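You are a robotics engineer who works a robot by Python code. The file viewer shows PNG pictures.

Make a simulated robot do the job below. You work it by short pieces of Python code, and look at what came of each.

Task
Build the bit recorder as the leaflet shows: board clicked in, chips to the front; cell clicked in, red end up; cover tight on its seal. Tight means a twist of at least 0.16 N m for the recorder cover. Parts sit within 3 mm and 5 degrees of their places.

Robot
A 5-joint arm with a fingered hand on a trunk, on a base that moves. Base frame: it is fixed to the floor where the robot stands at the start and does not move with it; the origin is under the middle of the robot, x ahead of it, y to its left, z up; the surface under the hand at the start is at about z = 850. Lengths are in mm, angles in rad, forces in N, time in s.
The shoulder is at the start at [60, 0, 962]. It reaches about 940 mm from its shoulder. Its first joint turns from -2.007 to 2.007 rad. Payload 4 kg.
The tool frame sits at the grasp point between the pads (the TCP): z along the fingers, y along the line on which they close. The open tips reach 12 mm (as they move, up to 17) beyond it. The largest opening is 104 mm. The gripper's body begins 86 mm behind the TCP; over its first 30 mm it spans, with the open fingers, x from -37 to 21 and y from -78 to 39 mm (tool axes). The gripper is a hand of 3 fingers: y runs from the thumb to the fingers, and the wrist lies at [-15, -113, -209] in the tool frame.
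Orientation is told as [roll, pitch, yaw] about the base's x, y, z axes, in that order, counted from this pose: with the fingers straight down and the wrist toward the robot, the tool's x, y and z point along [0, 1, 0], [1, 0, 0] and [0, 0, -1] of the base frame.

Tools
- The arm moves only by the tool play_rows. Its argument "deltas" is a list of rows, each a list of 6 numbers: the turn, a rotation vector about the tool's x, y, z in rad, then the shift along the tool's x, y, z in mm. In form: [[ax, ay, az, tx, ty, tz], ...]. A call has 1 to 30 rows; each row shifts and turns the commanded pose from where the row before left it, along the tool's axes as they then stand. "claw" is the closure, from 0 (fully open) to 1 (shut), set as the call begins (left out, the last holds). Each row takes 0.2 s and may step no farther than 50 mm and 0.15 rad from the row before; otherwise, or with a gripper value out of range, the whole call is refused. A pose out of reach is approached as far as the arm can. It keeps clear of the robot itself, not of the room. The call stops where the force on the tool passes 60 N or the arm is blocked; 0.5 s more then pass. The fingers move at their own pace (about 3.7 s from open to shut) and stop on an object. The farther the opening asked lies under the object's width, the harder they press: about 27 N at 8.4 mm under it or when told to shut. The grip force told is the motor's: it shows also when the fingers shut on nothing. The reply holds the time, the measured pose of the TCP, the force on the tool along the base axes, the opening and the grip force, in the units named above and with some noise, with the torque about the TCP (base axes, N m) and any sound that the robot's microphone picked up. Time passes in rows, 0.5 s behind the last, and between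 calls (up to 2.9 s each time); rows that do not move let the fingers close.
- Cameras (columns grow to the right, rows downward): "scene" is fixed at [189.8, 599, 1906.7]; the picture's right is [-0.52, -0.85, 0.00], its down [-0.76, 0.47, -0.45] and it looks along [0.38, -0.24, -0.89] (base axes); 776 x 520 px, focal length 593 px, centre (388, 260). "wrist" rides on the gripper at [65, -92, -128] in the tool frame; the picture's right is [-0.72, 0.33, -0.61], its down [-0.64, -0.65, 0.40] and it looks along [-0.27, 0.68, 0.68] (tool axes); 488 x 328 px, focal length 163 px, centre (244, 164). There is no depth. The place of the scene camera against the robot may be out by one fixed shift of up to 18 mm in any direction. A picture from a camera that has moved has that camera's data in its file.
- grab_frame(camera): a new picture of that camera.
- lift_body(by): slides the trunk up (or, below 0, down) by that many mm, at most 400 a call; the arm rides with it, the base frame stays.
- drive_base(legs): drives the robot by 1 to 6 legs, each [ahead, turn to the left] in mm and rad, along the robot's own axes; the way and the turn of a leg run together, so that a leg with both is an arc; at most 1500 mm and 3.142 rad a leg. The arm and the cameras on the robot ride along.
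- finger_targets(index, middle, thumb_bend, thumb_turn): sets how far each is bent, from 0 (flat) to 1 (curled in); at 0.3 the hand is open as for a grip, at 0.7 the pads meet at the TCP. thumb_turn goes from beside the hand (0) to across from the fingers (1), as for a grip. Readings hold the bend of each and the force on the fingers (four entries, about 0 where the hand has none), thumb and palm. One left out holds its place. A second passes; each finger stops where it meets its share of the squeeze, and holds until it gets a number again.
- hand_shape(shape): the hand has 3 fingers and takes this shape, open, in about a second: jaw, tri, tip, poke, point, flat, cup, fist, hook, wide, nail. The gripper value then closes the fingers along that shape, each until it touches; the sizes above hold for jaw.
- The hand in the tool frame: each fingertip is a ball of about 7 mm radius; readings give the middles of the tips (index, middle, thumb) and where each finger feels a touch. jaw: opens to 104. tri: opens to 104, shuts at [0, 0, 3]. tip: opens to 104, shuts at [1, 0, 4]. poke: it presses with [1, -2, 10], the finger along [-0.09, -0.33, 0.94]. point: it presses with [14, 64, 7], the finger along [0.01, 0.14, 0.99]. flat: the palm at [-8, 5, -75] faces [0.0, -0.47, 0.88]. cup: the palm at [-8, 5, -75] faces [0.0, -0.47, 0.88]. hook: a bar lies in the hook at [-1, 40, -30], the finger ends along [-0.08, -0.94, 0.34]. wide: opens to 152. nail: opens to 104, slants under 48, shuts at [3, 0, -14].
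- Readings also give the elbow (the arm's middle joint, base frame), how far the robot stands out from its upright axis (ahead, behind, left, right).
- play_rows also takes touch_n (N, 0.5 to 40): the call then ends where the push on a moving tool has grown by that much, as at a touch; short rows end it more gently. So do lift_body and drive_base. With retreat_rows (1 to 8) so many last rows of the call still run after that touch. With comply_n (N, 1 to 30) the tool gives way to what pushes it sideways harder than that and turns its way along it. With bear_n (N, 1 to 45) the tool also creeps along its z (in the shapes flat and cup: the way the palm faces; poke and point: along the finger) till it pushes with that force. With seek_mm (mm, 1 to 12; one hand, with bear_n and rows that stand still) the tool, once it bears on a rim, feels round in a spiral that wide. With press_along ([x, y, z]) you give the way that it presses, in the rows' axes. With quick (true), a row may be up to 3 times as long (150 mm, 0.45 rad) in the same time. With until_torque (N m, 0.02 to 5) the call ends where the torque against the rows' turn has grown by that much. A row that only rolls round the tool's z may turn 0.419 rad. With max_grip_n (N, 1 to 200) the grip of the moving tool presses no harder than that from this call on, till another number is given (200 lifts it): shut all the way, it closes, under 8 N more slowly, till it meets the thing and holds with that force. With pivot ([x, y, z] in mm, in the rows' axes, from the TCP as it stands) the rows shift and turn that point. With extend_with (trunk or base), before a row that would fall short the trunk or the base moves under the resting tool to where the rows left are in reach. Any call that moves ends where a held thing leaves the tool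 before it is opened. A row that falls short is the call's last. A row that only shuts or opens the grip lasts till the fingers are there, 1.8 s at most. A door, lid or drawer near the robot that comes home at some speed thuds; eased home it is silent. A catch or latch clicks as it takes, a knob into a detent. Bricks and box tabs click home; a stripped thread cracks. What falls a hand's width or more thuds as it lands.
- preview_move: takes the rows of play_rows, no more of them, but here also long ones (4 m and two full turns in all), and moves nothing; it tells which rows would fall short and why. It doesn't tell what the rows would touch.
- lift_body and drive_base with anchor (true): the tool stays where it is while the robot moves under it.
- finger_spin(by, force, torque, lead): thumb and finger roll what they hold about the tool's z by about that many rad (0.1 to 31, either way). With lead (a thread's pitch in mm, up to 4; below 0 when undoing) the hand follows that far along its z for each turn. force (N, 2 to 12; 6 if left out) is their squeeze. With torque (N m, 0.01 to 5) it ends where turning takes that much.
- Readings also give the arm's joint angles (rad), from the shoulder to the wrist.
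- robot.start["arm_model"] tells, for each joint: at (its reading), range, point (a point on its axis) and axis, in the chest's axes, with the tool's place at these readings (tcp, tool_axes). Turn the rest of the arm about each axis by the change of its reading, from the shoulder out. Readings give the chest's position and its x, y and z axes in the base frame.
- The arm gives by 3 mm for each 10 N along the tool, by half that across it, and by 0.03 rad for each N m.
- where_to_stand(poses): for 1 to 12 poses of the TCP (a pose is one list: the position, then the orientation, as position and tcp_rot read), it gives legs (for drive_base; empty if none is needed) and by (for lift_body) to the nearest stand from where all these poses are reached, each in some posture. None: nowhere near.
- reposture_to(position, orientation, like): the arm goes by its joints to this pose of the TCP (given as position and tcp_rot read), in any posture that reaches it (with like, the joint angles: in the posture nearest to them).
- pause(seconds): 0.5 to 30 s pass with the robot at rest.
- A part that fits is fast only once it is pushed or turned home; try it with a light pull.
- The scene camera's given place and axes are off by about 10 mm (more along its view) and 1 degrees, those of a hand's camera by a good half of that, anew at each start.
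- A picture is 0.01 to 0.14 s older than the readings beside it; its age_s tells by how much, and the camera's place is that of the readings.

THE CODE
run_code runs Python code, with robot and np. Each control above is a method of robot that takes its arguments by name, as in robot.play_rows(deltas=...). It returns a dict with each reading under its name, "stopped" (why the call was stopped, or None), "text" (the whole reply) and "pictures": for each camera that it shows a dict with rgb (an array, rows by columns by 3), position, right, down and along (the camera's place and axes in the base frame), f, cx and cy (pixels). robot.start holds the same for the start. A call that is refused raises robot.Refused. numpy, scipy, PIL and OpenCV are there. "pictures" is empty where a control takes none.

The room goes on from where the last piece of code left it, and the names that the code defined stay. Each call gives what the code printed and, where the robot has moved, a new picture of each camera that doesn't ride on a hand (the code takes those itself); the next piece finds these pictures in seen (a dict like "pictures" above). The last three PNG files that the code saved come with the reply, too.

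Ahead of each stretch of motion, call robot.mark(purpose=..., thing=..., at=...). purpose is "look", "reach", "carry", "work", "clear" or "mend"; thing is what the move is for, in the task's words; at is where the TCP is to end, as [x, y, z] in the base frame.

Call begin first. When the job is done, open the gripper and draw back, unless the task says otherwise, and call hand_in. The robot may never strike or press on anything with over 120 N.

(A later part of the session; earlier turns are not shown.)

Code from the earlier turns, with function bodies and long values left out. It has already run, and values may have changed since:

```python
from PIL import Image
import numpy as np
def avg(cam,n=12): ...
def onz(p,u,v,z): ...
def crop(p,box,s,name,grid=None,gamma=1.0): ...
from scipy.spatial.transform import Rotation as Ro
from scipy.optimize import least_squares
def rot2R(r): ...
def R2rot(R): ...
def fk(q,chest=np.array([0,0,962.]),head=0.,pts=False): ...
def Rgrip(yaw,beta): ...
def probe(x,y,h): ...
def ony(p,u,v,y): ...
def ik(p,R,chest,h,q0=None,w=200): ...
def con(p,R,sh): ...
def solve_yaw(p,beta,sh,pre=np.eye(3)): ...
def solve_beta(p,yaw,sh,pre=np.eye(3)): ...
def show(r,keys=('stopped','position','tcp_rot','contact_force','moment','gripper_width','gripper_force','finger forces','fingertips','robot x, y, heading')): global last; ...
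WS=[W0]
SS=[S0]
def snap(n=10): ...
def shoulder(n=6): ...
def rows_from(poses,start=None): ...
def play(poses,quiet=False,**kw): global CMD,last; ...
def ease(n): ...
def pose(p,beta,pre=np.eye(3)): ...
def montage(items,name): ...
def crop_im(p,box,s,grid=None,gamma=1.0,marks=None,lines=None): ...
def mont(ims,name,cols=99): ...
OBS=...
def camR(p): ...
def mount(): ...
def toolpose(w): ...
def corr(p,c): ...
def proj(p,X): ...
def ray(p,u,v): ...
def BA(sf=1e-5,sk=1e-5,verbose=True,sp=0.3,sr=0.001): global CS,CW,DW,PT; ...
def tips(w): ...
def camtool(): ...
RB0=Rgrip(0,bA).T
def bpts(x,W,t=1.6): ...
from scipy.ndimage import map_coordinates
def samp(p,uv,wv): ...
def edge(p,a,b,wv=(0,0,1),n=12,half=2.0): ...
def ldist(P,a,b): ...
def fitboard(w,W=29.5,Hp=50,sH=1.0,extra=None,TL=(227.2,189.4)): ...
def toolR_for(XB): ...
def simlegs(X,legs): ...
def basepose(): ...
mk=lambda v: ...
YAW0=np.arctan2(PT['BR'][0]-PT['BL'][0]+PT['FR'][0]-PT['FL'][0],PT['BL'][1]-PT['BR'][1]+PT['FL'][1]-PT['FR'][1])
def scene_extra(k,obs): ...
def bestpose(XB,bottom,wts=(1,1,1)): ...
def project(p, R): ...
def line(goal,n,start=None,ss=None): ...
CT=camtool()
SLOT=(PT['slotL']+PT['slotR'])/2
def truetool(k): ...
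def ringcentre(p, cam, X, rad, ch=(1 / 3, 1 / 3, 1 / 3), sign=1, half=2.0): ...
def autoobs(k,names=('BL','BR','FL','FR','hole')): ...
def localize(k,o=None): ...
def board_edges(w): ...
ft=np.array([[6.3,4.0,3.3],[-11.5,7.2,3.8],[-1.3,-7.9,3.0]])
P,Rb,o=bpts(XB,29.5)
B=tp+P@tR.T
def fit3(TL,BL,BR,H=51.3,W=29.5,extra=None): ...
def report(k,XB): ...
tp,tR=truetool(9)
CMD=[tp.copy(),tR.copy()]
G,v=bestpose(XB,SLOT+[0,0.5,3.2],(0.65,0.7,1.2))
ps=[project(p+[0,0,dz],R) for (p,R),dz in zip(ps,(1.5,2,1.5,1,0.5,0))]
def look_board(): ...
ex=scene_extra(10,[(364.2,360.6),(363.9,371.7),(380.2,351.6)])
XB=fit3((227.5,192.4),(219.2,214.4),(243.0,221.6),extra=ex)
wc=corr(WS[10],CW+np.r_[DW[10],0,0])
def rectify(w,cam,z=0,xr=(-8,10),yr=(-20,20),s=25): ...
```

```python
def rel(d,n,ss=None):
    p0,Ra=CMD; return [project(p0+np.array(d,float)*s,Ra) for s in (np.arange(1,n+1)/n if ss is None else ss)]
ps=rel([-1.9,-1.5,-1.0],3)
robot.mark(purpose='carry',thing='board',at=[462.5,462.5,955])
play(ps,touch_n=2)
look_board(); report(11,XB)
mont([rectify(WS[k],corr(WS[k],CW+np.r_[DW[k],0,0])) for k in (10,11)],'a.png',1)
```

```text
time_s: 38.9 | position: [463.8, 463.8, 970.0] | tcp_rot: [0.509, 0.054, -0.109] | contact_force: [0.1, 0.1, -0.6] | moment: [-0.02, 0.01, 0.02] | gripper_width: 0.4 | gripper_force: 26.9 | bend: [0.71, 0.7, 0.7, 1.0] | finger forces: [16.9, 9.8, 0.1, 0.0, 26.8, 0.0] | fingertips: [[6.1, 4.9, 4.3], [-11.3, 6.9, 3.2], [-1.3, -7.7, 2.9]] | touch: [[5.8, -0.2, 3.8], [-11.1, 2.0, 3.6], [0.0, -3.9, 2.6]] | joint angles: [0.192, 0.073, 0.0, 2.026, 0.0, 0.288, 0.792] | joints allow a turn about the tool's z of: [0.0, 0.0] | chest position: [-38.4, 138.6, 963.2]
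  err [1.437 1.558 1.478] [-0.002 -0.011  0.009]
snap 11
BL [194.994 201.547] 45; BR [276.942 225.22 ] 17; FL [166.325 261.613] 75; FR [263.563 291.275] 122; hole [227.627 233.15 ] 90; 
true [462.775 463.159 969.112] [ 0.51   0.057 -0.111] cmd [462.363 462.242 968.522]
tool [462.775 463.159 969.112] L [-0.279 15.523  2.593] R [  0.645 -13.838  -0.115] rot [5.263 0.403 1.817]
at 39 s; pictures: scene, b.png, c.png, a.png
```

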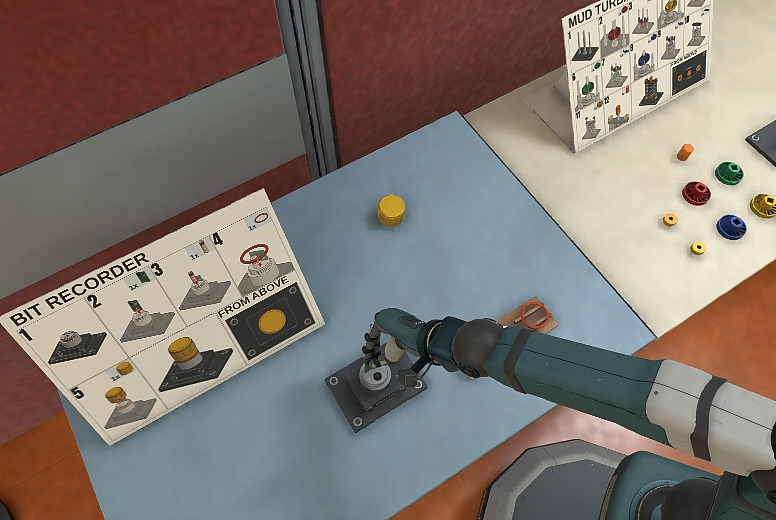

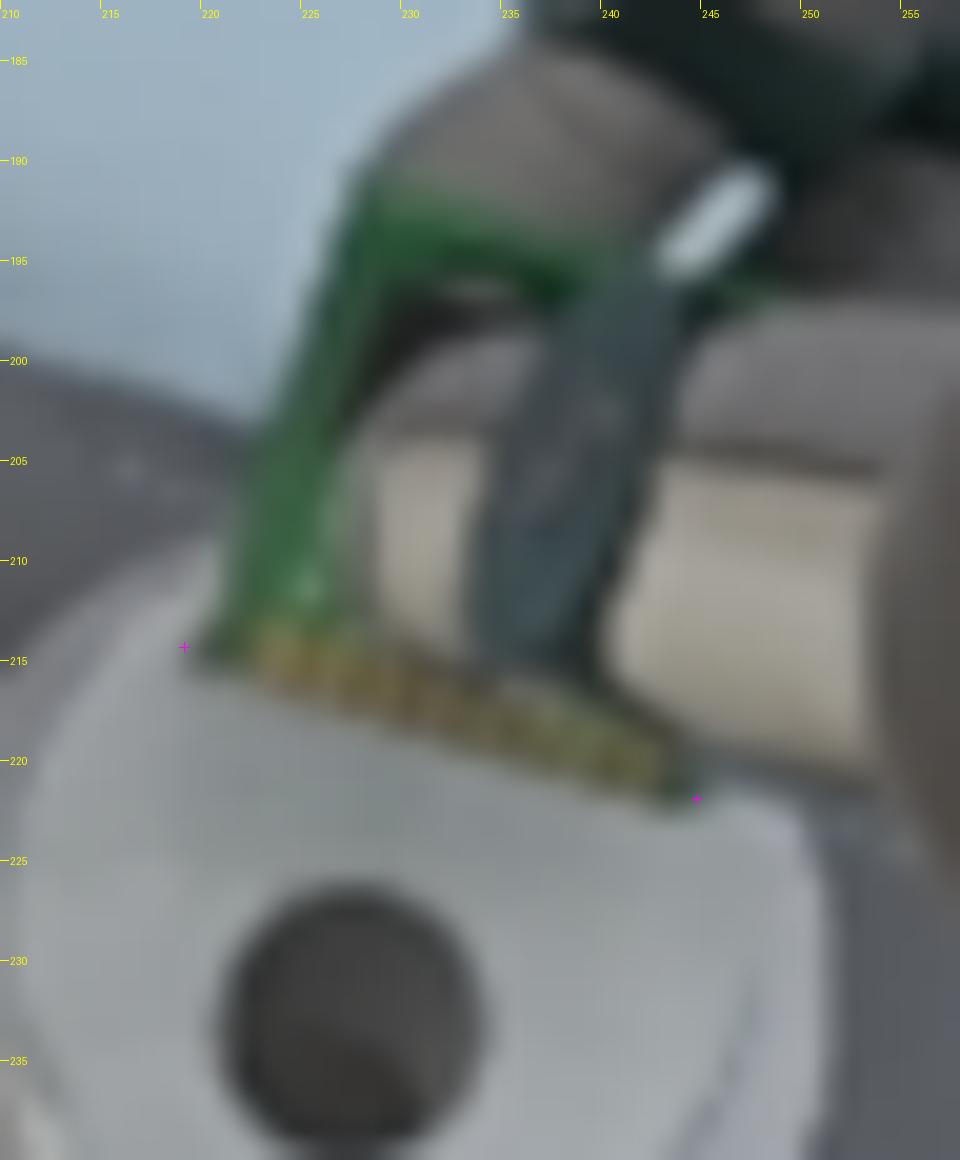

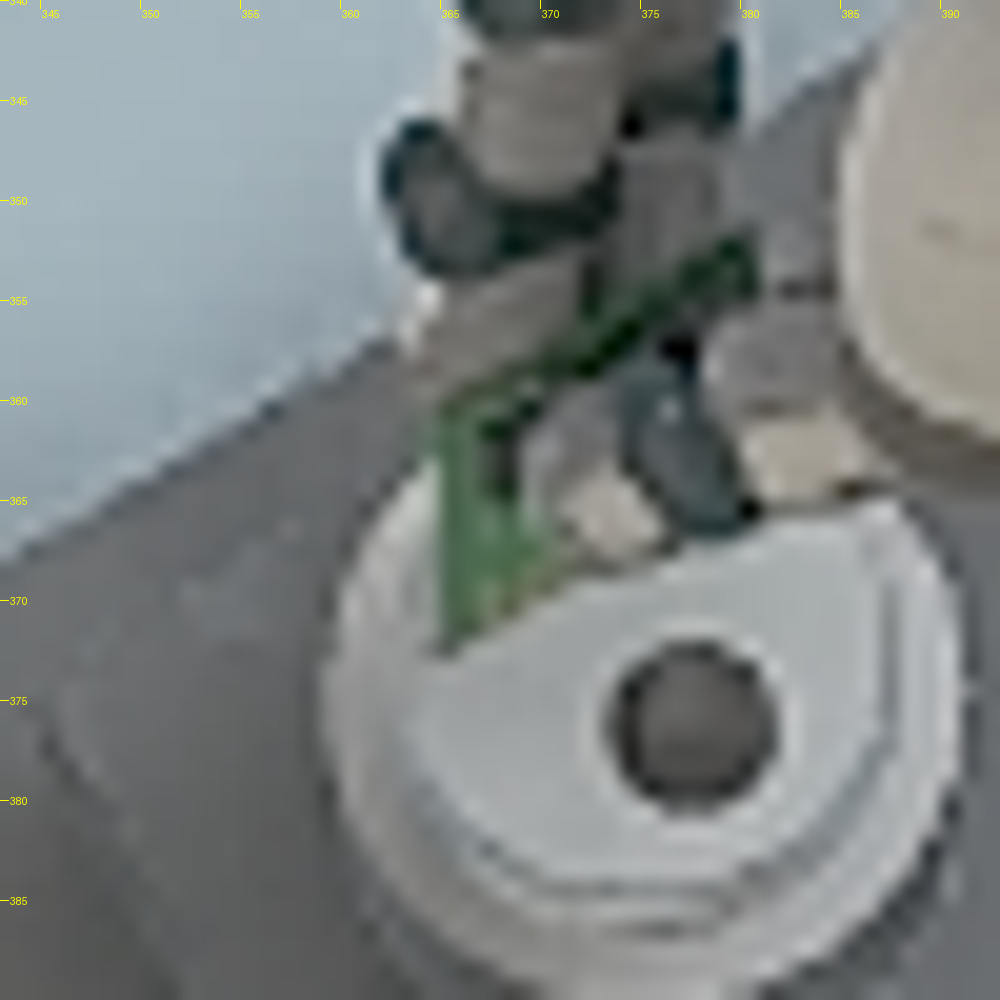

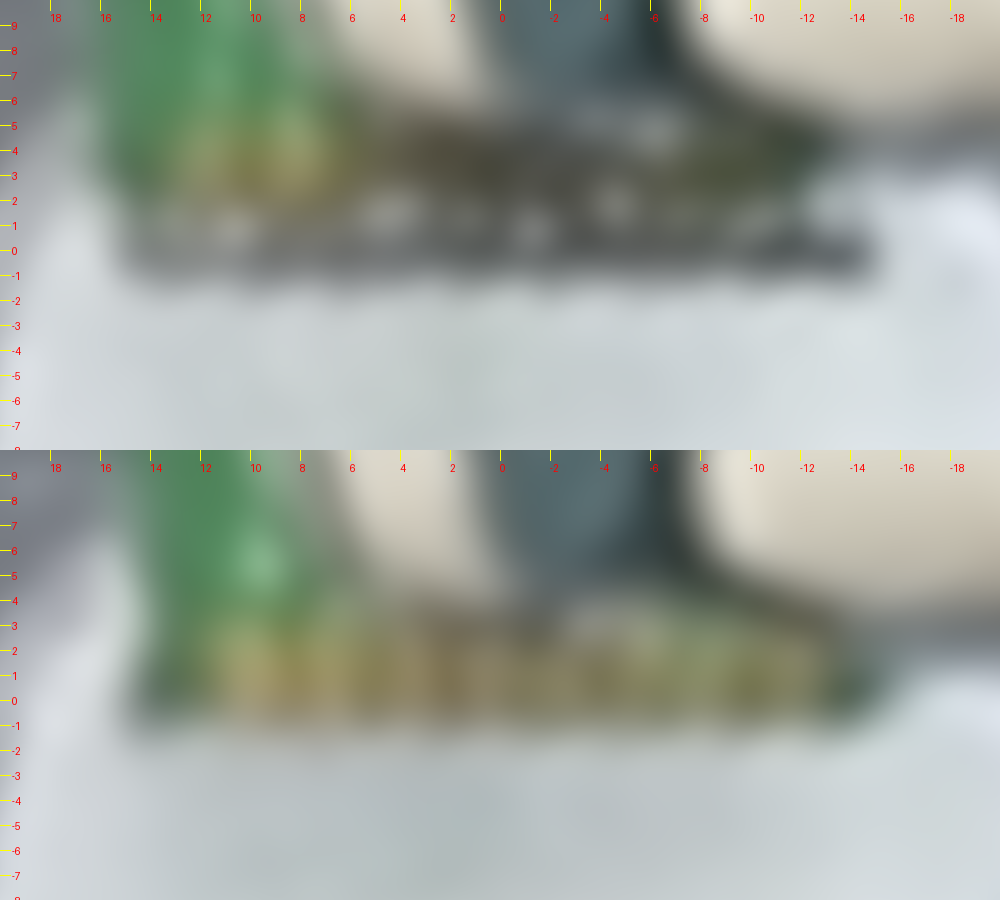

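```python
p0,Ra=CMD
ps=[project(p0+np.array(d),Ra) for d in [(0.1,0.5,-0.5),(0.2,0.7,-1.1),(0.2,0.7,-1.7),(0.3,0.7,-2.3),(0.4,0.7,-2.9),(0.5,0.7,-3.5),(0.5,0.7,-4.2),(0.5,0.8,-5),(0.5,0.9,-6),(0.5,1.0,-7.2),(0.5,1.1,-8.5)]]
play(ps,touch_n=2)
look_board(); report(12,XB)
mont([rectify(WS[k],corr(WS[k],CW+np.r_[DW[k],0,0])) for k in (11,12)],'a.png',1)
```

```text
time_s: 41.4 | position: [463.8, 463.6, 961.4] | tcp_rot: [0.509, 0.055, -0.109] | contact_force: [0.5, 0.7, 0.0] | moment: [-0.01, 0.0, 0.03] | gripper_width: 0.4 | gripper_force: 27.2 | bend: [0.71, 0.7, 0.7, 1.0] | finger forces: [17.3, 9.4, 0.0, 0.0, 26.4, 0.1] | fingertips: [[6.1, 4.9, 4.3], [-11.3, 6.9, 3.2], [-0.3, -8.7, 2.8]] | touch: [[5.6, 0.7, 4.0], [-10.7, 2.5, 2.3], [-0.1, -2.2, 2.6]] | joint angles: [0.192, 0.086, 0.0, 2.039, 0.0, 0.264, 0.792] | joints allow a turn about the tool's z of: [0.0, 0.0] | chest position: [-38.4, 138.7, 963.2]
  err [0.937 0.258 1.378] [-0.002 -0.01   0.008]
snap 12
BL [195.044 199.184] 52; BR [276.641 224.956] 18; FL [165.398 260.644] 75; FR [265.996 291.36 ] 126; hole [229.002 230.941] 93; 
true [462.867 463.824 960.553] [ 0.509  0.056 -0.11 ] cmd [462.863 463.342 960.022]
tool [462.867 463.824 960.553] L [-0.157 16.17  -5.973] R [  0.783 -13.192  -8.669] rot [5.24  0.365 1.846]
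at 41 s; pictures: scene, b.png, c.png, a.png
```

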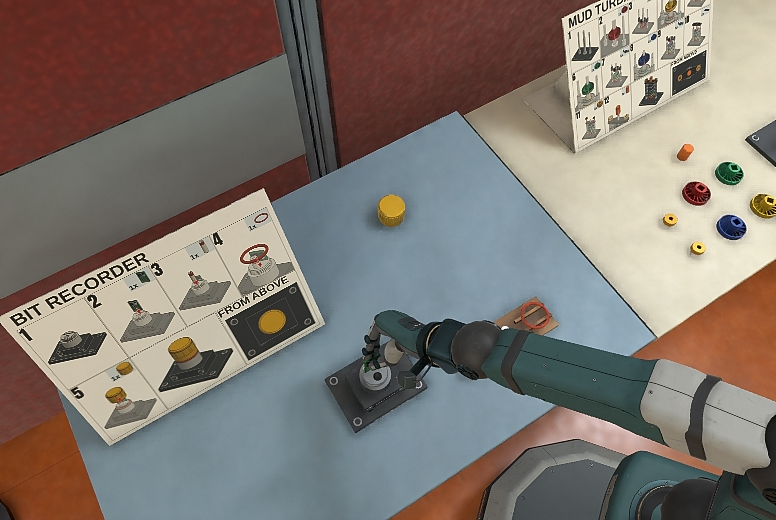

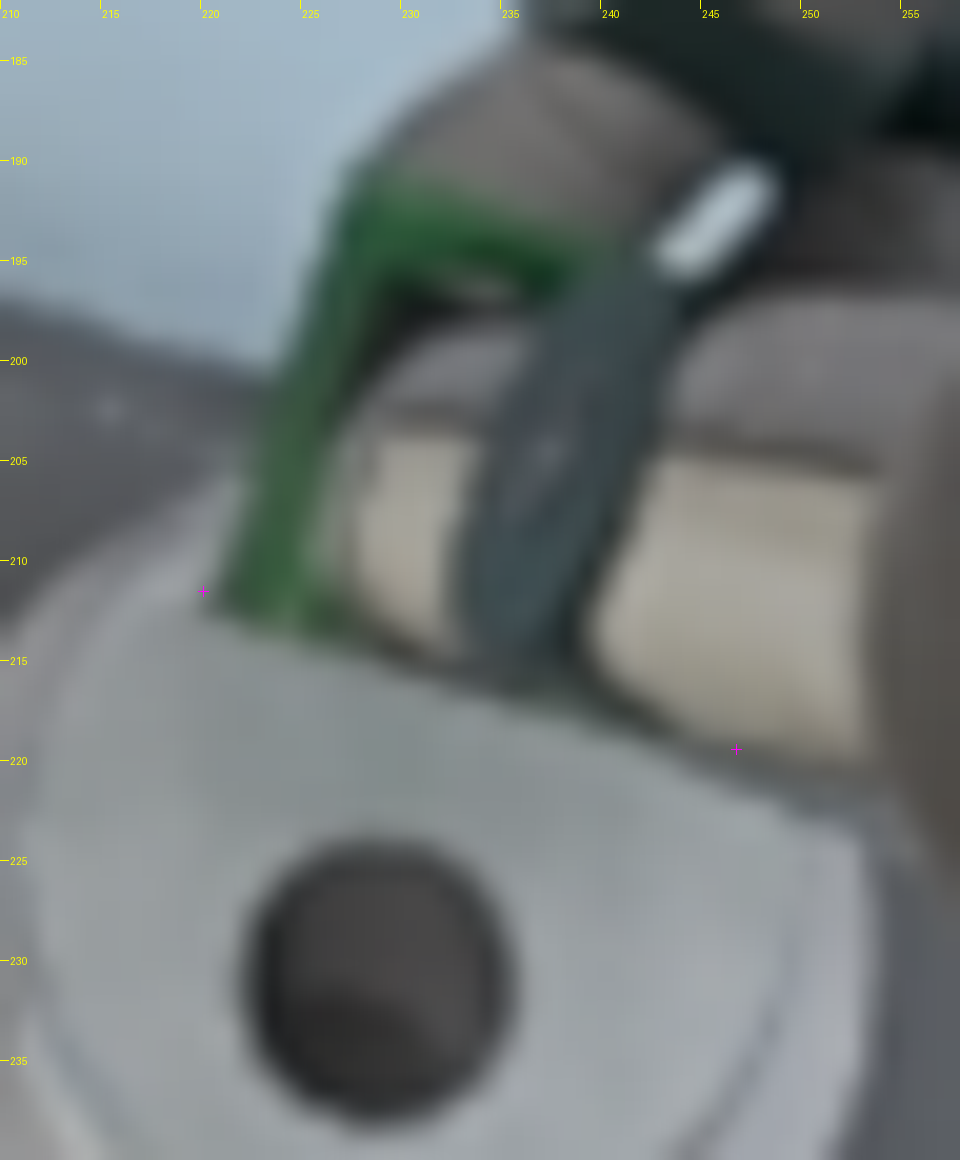

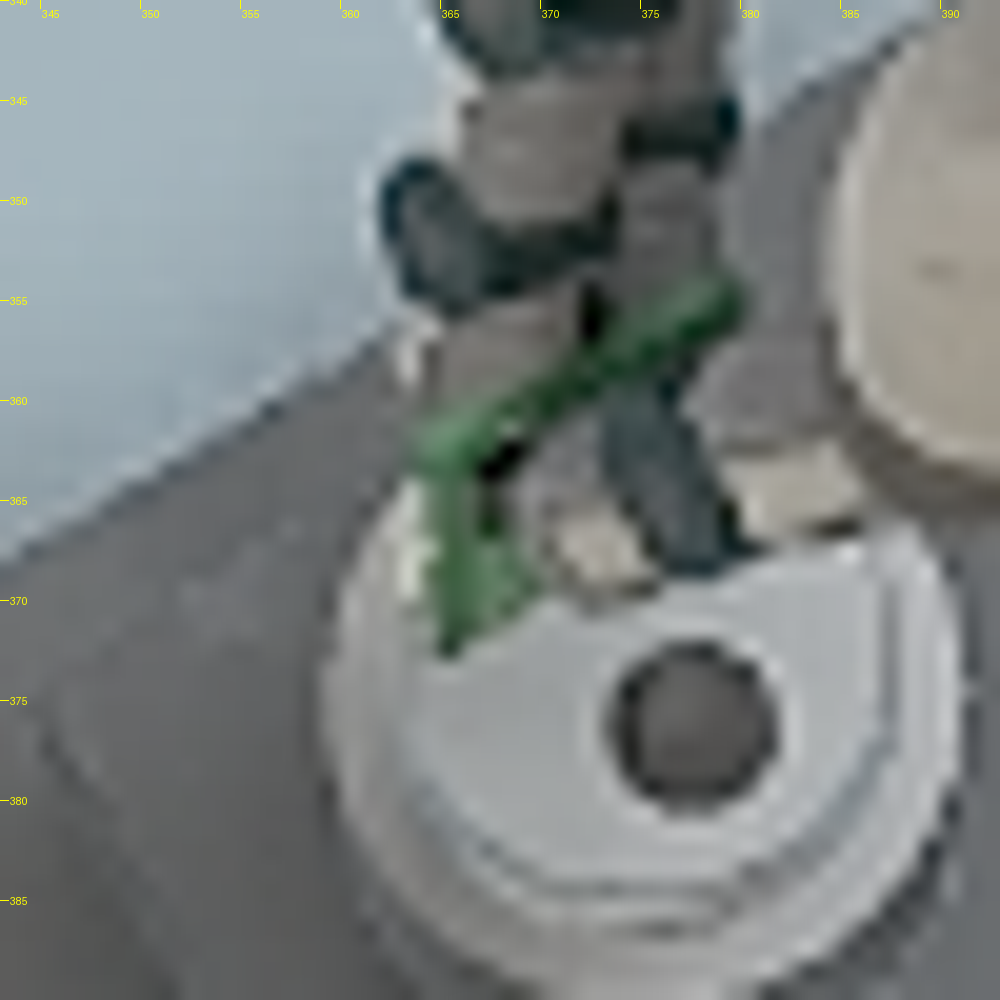

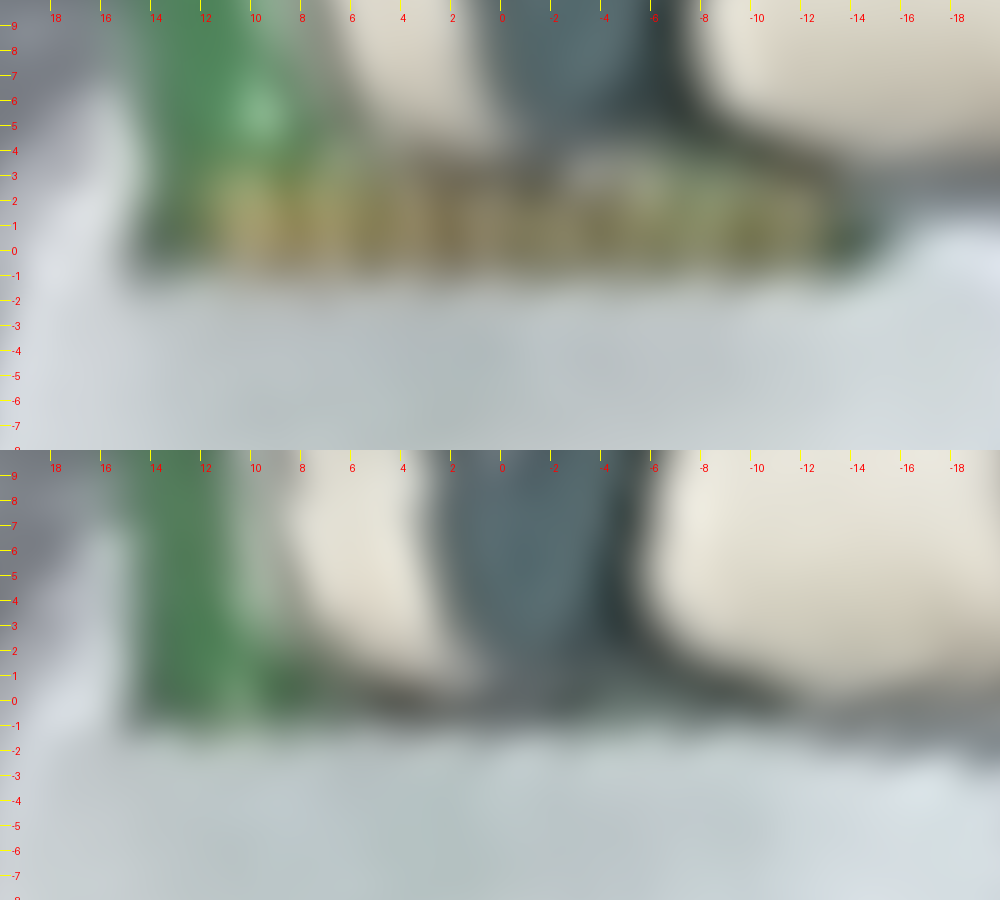

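```python
p0,Ra=CMD
ps=[project(p0+np.array([-0.5*min(1,z/10),1.2*min(1,z/12),-z]),Ra) for z in (2,4.5,7,9.5,12,14,15.5,17,18.2,19.2)]
robot.mark(purpose='work',thing='board',at=ps[-1][0].tolist())
play(ps,touch_n=8)
look_board()
```

```text
time_s: 43.9 | position: [463.2, 465.8, 941.2] | tcp_rot: [0.512, 0.053, -0.109] | contact_force: [-0.1, 0.3, 2.3] | moment: [0.0, -0.04, 0.0] | gripper_width: 0.4 | gripper_force: 27.1 | bend: [0.71, 0.7, 0.7, 1.0] | finger forces: [16.8, 10.2, 0.1, 0.0, 27.0, 0.0] | fingertips: [[6.1, 4.9, 4.3], [-8.9, 6.6, 2.7], [1.0, -8.8, 2.6]] | touch: [[5.5, 0.4, 4.1], [-9.9, 2.5, 3.5], [0.4, -3.9, 2.5]] | joint angles: [0.188, 0.112, 0.0, 2.065, 0.0, 0.209, 0.792] | joints allow a turn about the tool's z of: [0.0, 0.0] | chest position: [-38.6, 138.5, 963.3]
  err [0.837 1.258 0.378] [-0.    -0.013  0.007]
snap 13
BL [195.587 193.146] 53; BR [275.81 224.34] 17; FL [163.728 257.108] 71; FR [271.722 290.346] 130; hole [232.386 224.427] 82; 
true [462.11  464.992 942.408] [ 0.51   0.056 -0.108] cmd [462.363 464.542 940.822]
at 44 s; pictures: scene, b.png, c.png
```

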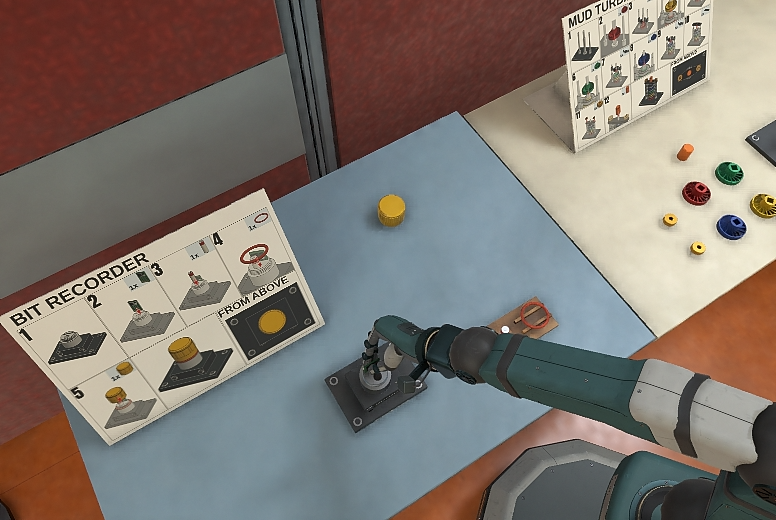

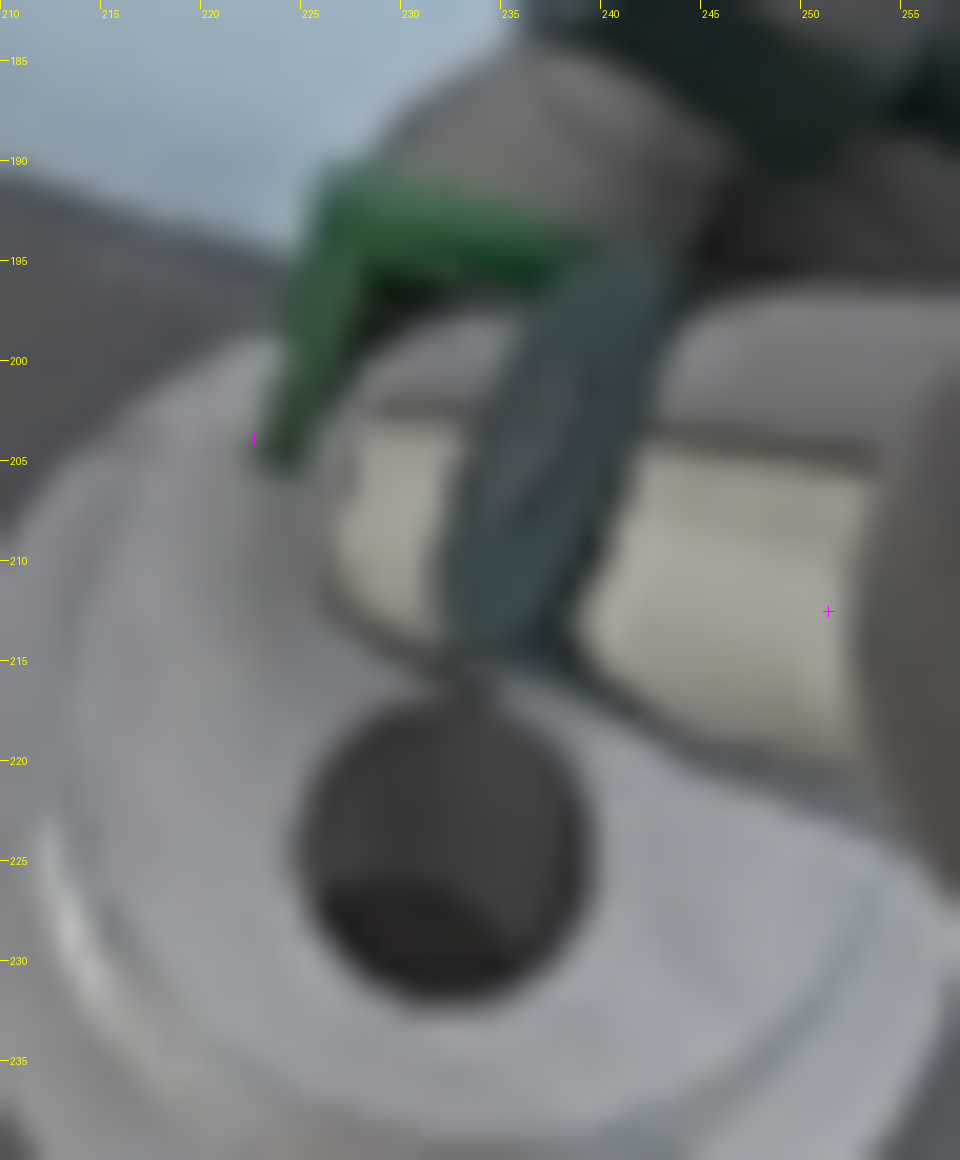

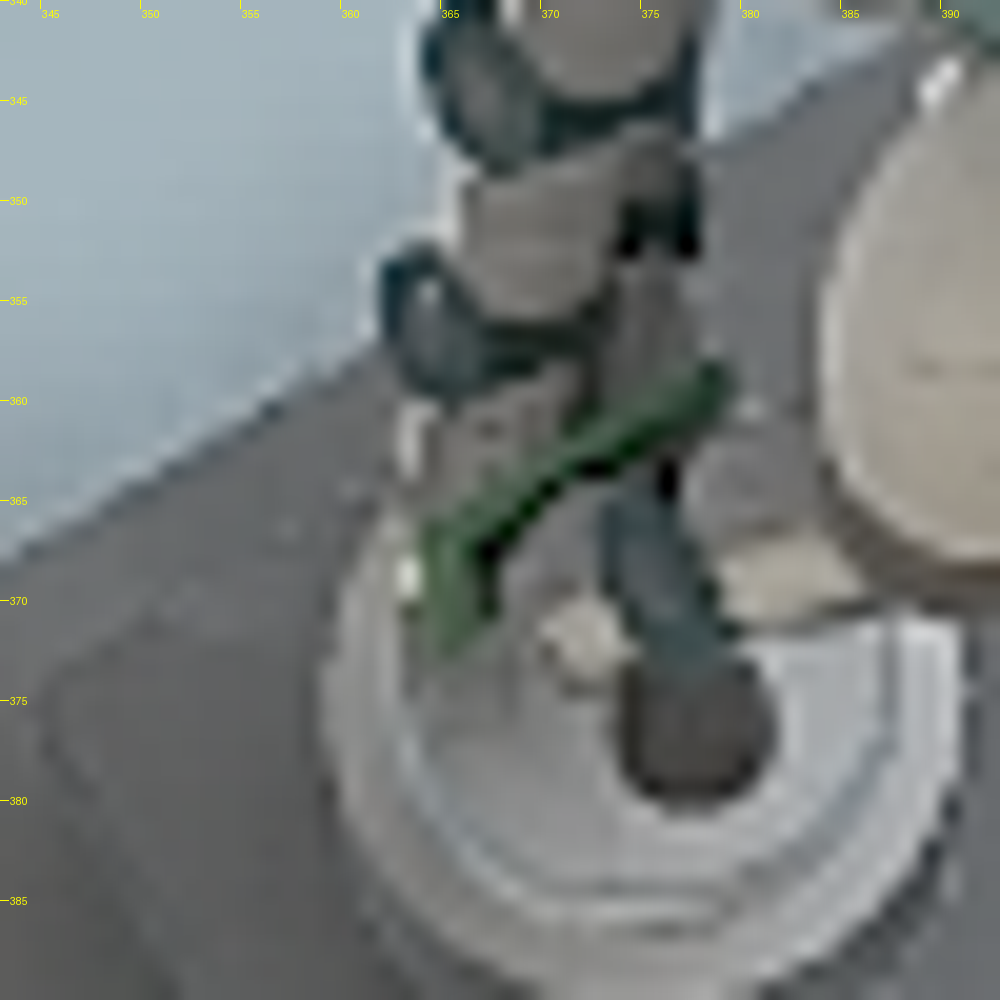

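```python
ps=rel([0,0,-5],5)+rel([0,0,-5],1)*2
robot.mark(purpose='work',thing='board',at=ps[-1][0].tolist())
play(ps,touch_n=22)
look_board()
```

```text
time_s: 45.4 | position: [463.0, 464.8, 941.1] | tcp_rot: [0.51, 0.049, -0.108] | contact_force: [-3.5, 1.3, 9.1] | mean force: [-2.33, 0.63, 8.6] | moment: [-0.01, -0.06, 0.08] | gripper_width: 0.4 | gripper_force: 26.9 | bend: [0.71, 0.7, 0.7, 1.0] | finger forces: [16.8, 10.6, 0.1, 0.0, 29.9, 0.0] | fingertips: [[6.1, 4.9, 4.3], [-8.9, 6.6, 2.7], [1.0, -8.8, 2.6]] | touch: [[6.1, 0.6, 4.1], [-9.6, 1.8, 3.3], [2.6, -3.5, 2.8]] | joint angles: [0.19, 0.115, 0.0, 2.07, 0.0, 0.201, 0.792] | joints allow a turn about the tool's z of: [0.0, 0.0] | chest position: [-39.1, 138.4, 963.3] | heard: snap
  err [0.637 0.258 5.278] [-0.003 -0.017  0.008]
snap 14
BL [195.288 192.529] 54; BR [285.494 222.386] 7; FL [163.081 256.894] 72; FR [272.143 290.45 ] 133; hole [232.309 223.618] 83; 
true [462.002 464.659 940.51 ] [ 0.512  0.053 -0.107] cmd [462.363 464.542 935.822]
at 45 s; pictures: scene, b.png, c.png
```

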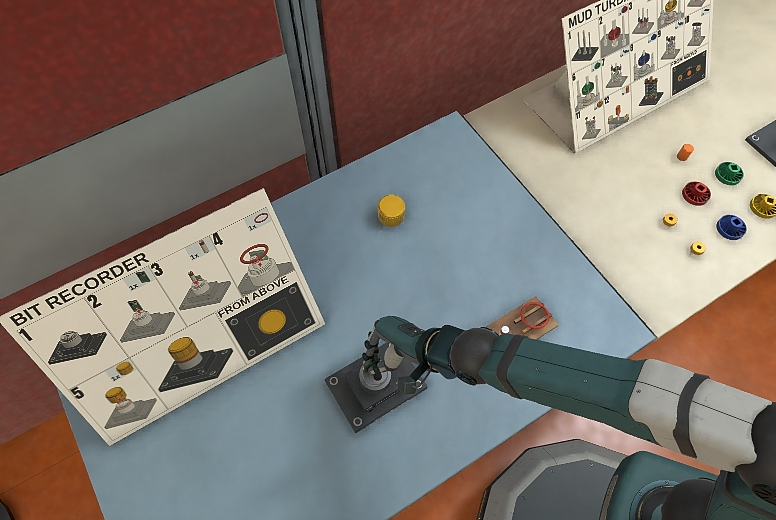

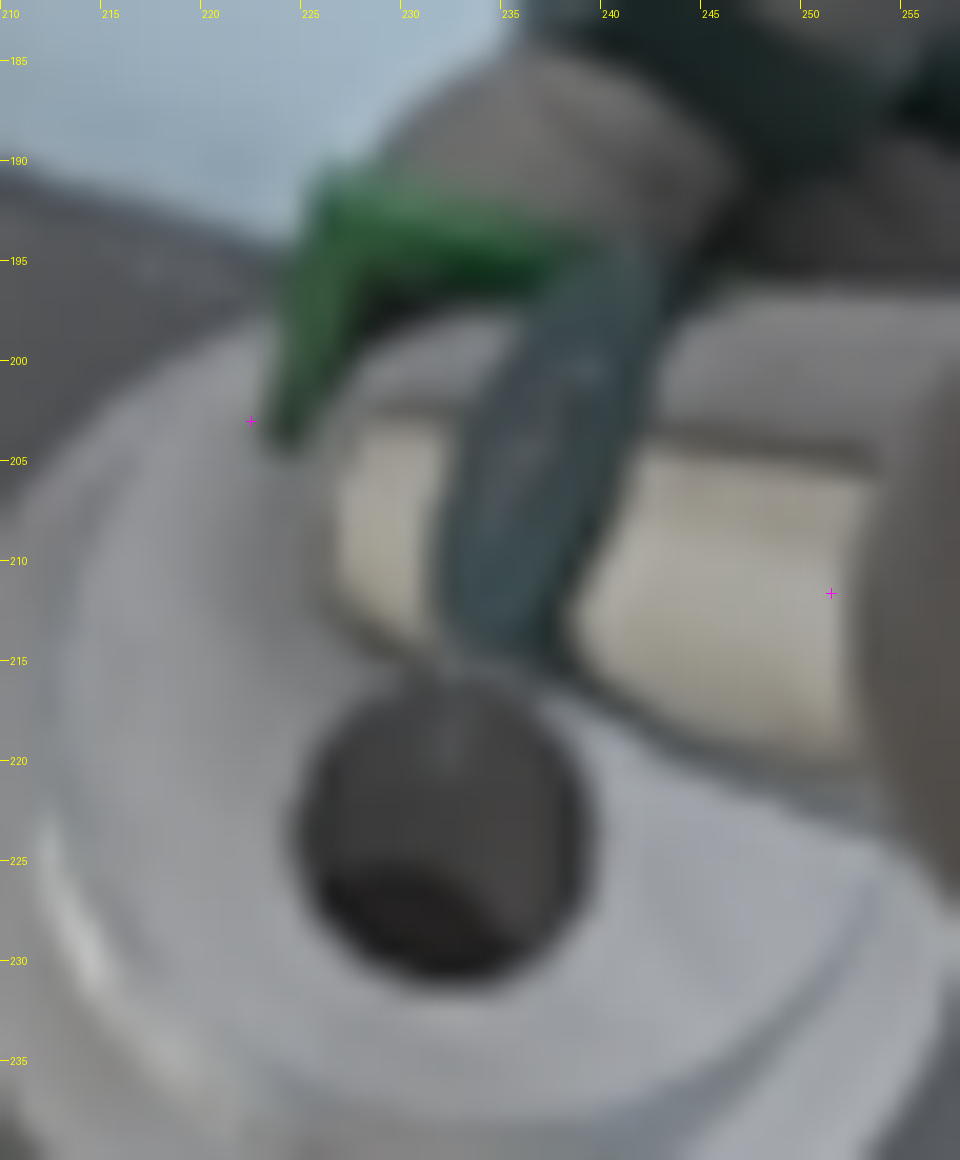

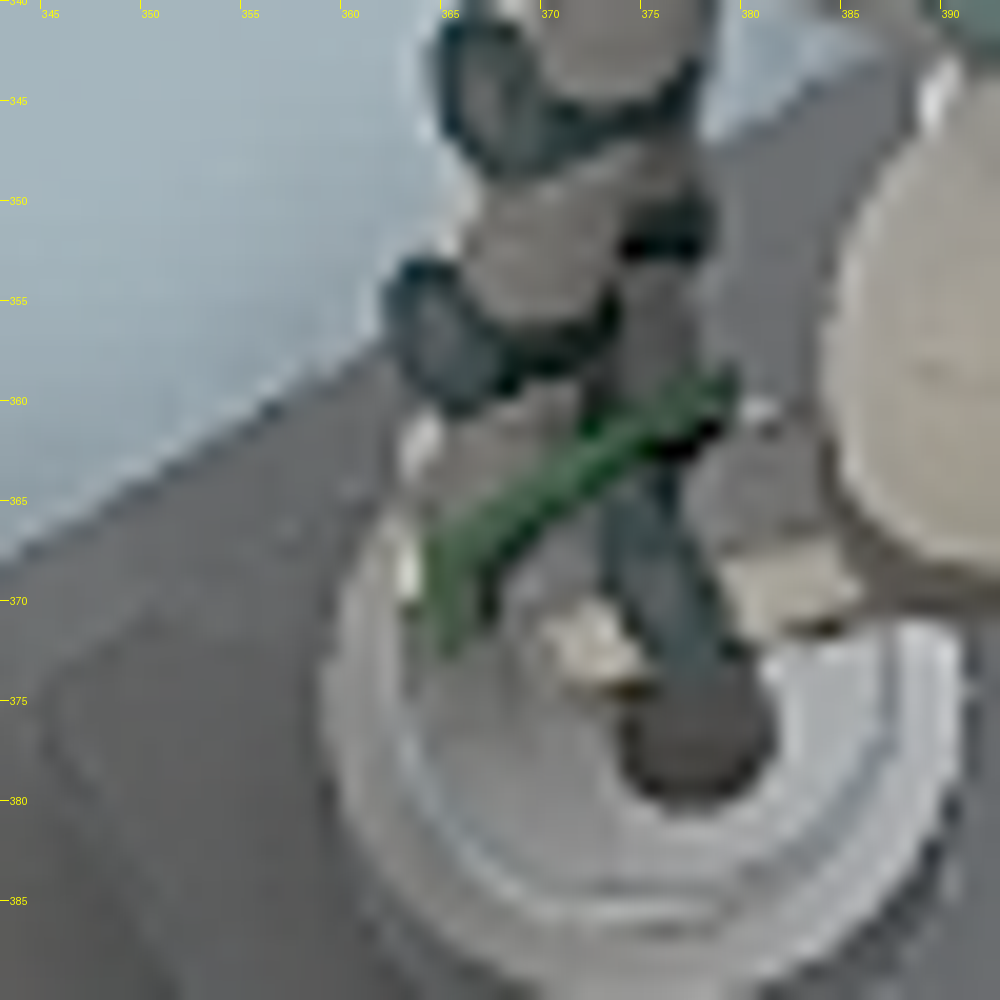

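```python
ps=rel([0,0,6.6],3); ps+=ps[-1:]*3
robot.mark(purpose='work',thing='board',at=ps[-1][0].tolist())
play(ps)
look_board()
```

```text
time_s: 46.7 | position: [462.6, 466.3, 941.3] | tcp_rot: [0.51, 0.057, -0.109] | contact_force: [-1.9, 0.3, -2.0] | mean force: [-2.58, 1.5, -1.01] | moment: [-0.02, -0.04, 0.04] | gripper_width: 0.4 | gripper_force: 26.8 | bend: [0.71, 0.7, 0.7, 1.0] | finger forces: [15.9, 9.8, 0.1, 0.1, 28.0, 0.1] | fingertips: [[6.1, 4.9, 4.3], [-10.8, 6.9, 2.7], [-0.8, -8.5, 2.6]] | touch: [[4.9, -0.5, 3.8], [-11.2, 2.3, 3.3], [0.6, -4.4, 3.1]] | joint angles: [0.188, 0.113, 0.0, 2.065, 0.0, 0.213, 0.796] | joints allow a turn about the tool's z of: [0.0, 0.0] | chest position: [-38.6, 138.8, 963.2]
  err [ 0.237  1.758 -1.122] [-0.002 -0.009  0.007]
snap 15
BL [195.794 192.636] 50; BR [285.834 222.455] 6; FL [164.137 256.853] 72; FR [272.425 289.834] 129; hole [232.87  224.052] 83; 
true [461.88  465.29  941.556] [ 0.511  0.059 -0.111] cmd [462.363 464.542 942.422]
at 47 s; pictures: scene, b.png, c.png
```

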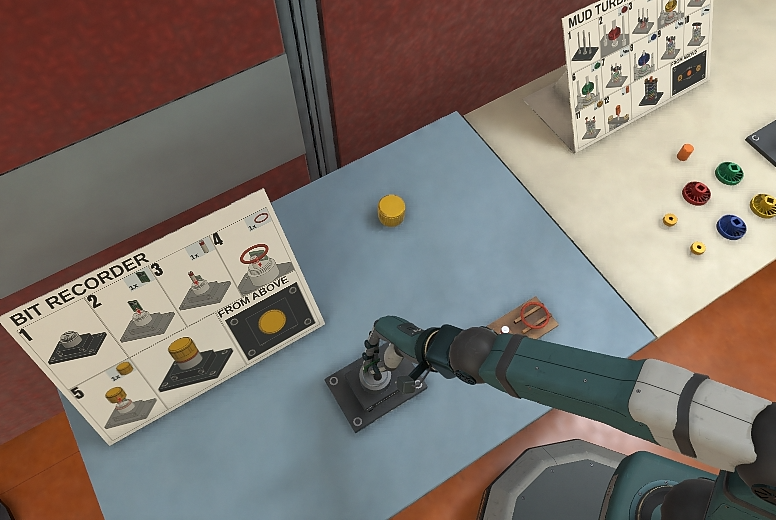

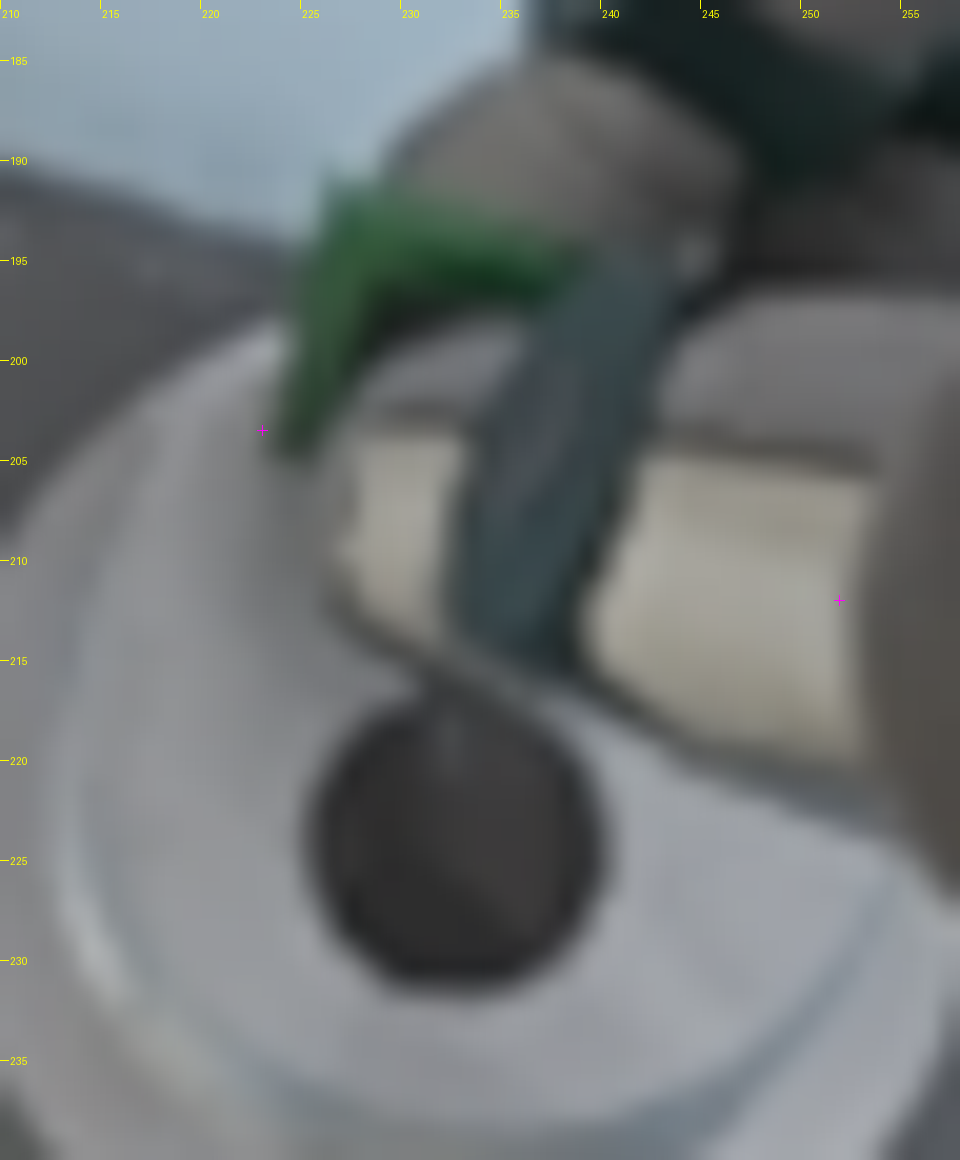

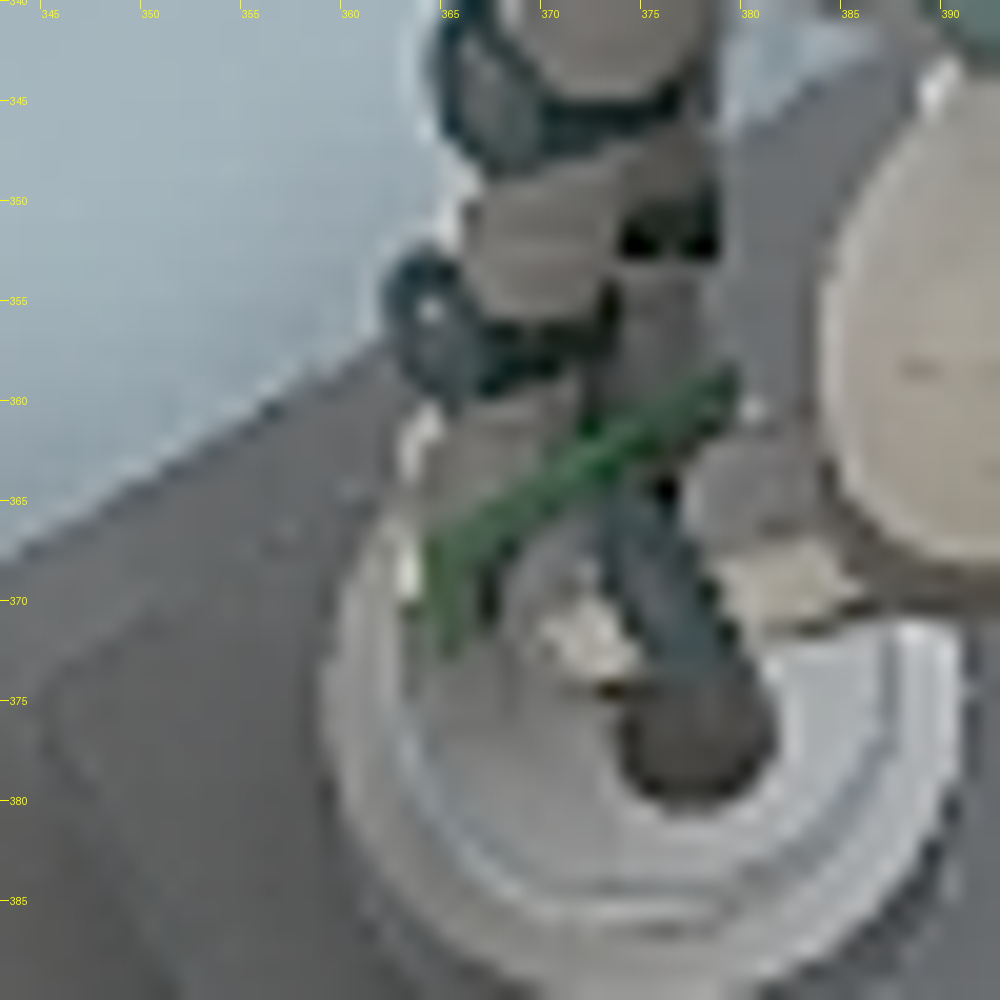

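```python
SH=shoulder(); print(SH)
from scipy.interpolate import PchipInterpolator
def curve(way,Rb,n,start=None,r0=0.0,r1=1.0,ss=None):
    p0,Ra=start if start is not None else CMD; W=np.vstack([p0,way]); L=np.r_[0,np.cumsum(np.linalg.norm(np.diff(W,axis=0),axis=1))]
    f=PchipInterpolator(L/L[-1],W); rv=Ro.from_matrix(Rb@Ra.T).as_rotvec(); out=[]
    for s in (ease(n) if ss is None else ss):
        t=np.clip((s-r0)/(r1-r0),0,1); out.append(project(f(s),Ro.from_rotvec(rv*t).as_matrix()@Ra))
    return out
def checked(ps):
    pv=robot.preview_move(deltas=rows_from(ps)); ok='every row is in reach' in pv['text']
    rows=np.array(rows_from(ps)); print('preview',ok or pv['text'],np.linalg.norm(rows[:,:3],axis=1).max().round(3),np.linalg.norm(rows[:,3:],axis=1).max().round(1)); return ok
def over(X,off,beta=0):
    # TCP pose that puts the tool-frame point off at X
    p,R=pose(X,beta)
    for i in range(3): p,R=pose(np.array(X)-R@np.array(off,float),beta)
    return p,R
CELL=PT['cell'].copy()
G=over([CELL[0],CELL[1],930],[-2.2,0.8,0])
p0,Ra=CMD
psA=[project(p0+[0,0,z],Ra) for z in (-0.7,-0.7,-0.7,1,6,16,28)]
robot.mark(purpose='clear',thing='board',at=psA[-1][0].tolist())
play(psA,claw=0.65)
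ps=curve([[452,430,980],[415,275,958],G[0]],G[1],11)
if checked(ps):
    robot.mark(purpose='reach',thing='cell',at=[G[0][0],G[0][1],900])
    play(ps)
w,s=snap(); print(toolpose(w)[0],CMD[0])
M=np.vstack([tips(w),[PT[n] for n in ('cell','cb1','cb2','bb1','bb2','tr1','tr2','BR','FR','hole')]])
crop_im(w,(0,0,488,328),3,20,1,proj(corr(w,CW),M)).save('a.png')
crop_im(w,(150,150,290,280),8,5,0.9,proj(corr(w,CW),M)).save('b.png')
mont([crop_im(s,(470,290,540,360),10,5,0.6,proj(corr(s,CS),M)),crop_im(s,(350,345,400,395),14,5,0.8)],'c.png')
```

```text
[  7.772 176.69  963.23 ]
time_s: 49.4 | position: [463.0, 465.8, 970.7] | tcp_rot: [0.513, 0.058, -0.111] | contact_force: [-0.5, -0.6, 0.6] | moment: [0.01, -0.03, 0.01] | gripper_width: 36.8 | gripper_force: 0.1 | bend: [0.56, 0.56, 0.56, 1.0] | finger forces: [0.0, 0.0, 0.0, 0.1, 0.0, 0.1] | fingertips: [[5.7, 24.7, 3.7], [-10.6, 24.4, 4.2], [-0.3, -26.9, 3.7]] | joint angles: [0.188, 0.073, 0.0, 2.021, 0.0, 0.295, 0.799] | joints allow a turn about the tool's z of: [0.0, 0.0] | chest position: [-38.4, 138.7, 963.2]
  err [0.637 1.258 0.278] [ 0.001 -0.008  0.005]
preview True 0.077 35.4
time_s: 52.0 | position: [408.4, 227.3, 929.3] | tcp_rot: [-0.004, -0.007, 0.089] | contact_force: [0.3, -0.7, 0.2] | moment: [0.03, 0.03, -0.02] | gripper_width: 36.8 | gripper_force: 0.1 | bend: [0.56, 0.56, 0.56, 1.0] | finger forces: [0.1, 0.1, 0.0, 0.1, 0.1, 0.1] | fingertips: [[5.7, 24.7, 3.7], [-10.6, 24.4, 4.2], [0.8, -27.1, 2.8]] | joint angles: [0.6, -0.192, 0.0, 2.344, 0.0, 0.335, -0.002] | joints allow a turn about the tool's z of: [0.0, 0.0] | chest position: [-38.3, 138.6, 963.2]
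  err [ 3.785  0.719 -0.7  ] [-0.003 -0.007  0.002]
snap 16
[408.58  225.556 931.175] [404.615 226.581 930.   ]
at 52 s; pictures: scene, a.png, b.png, c.png
```

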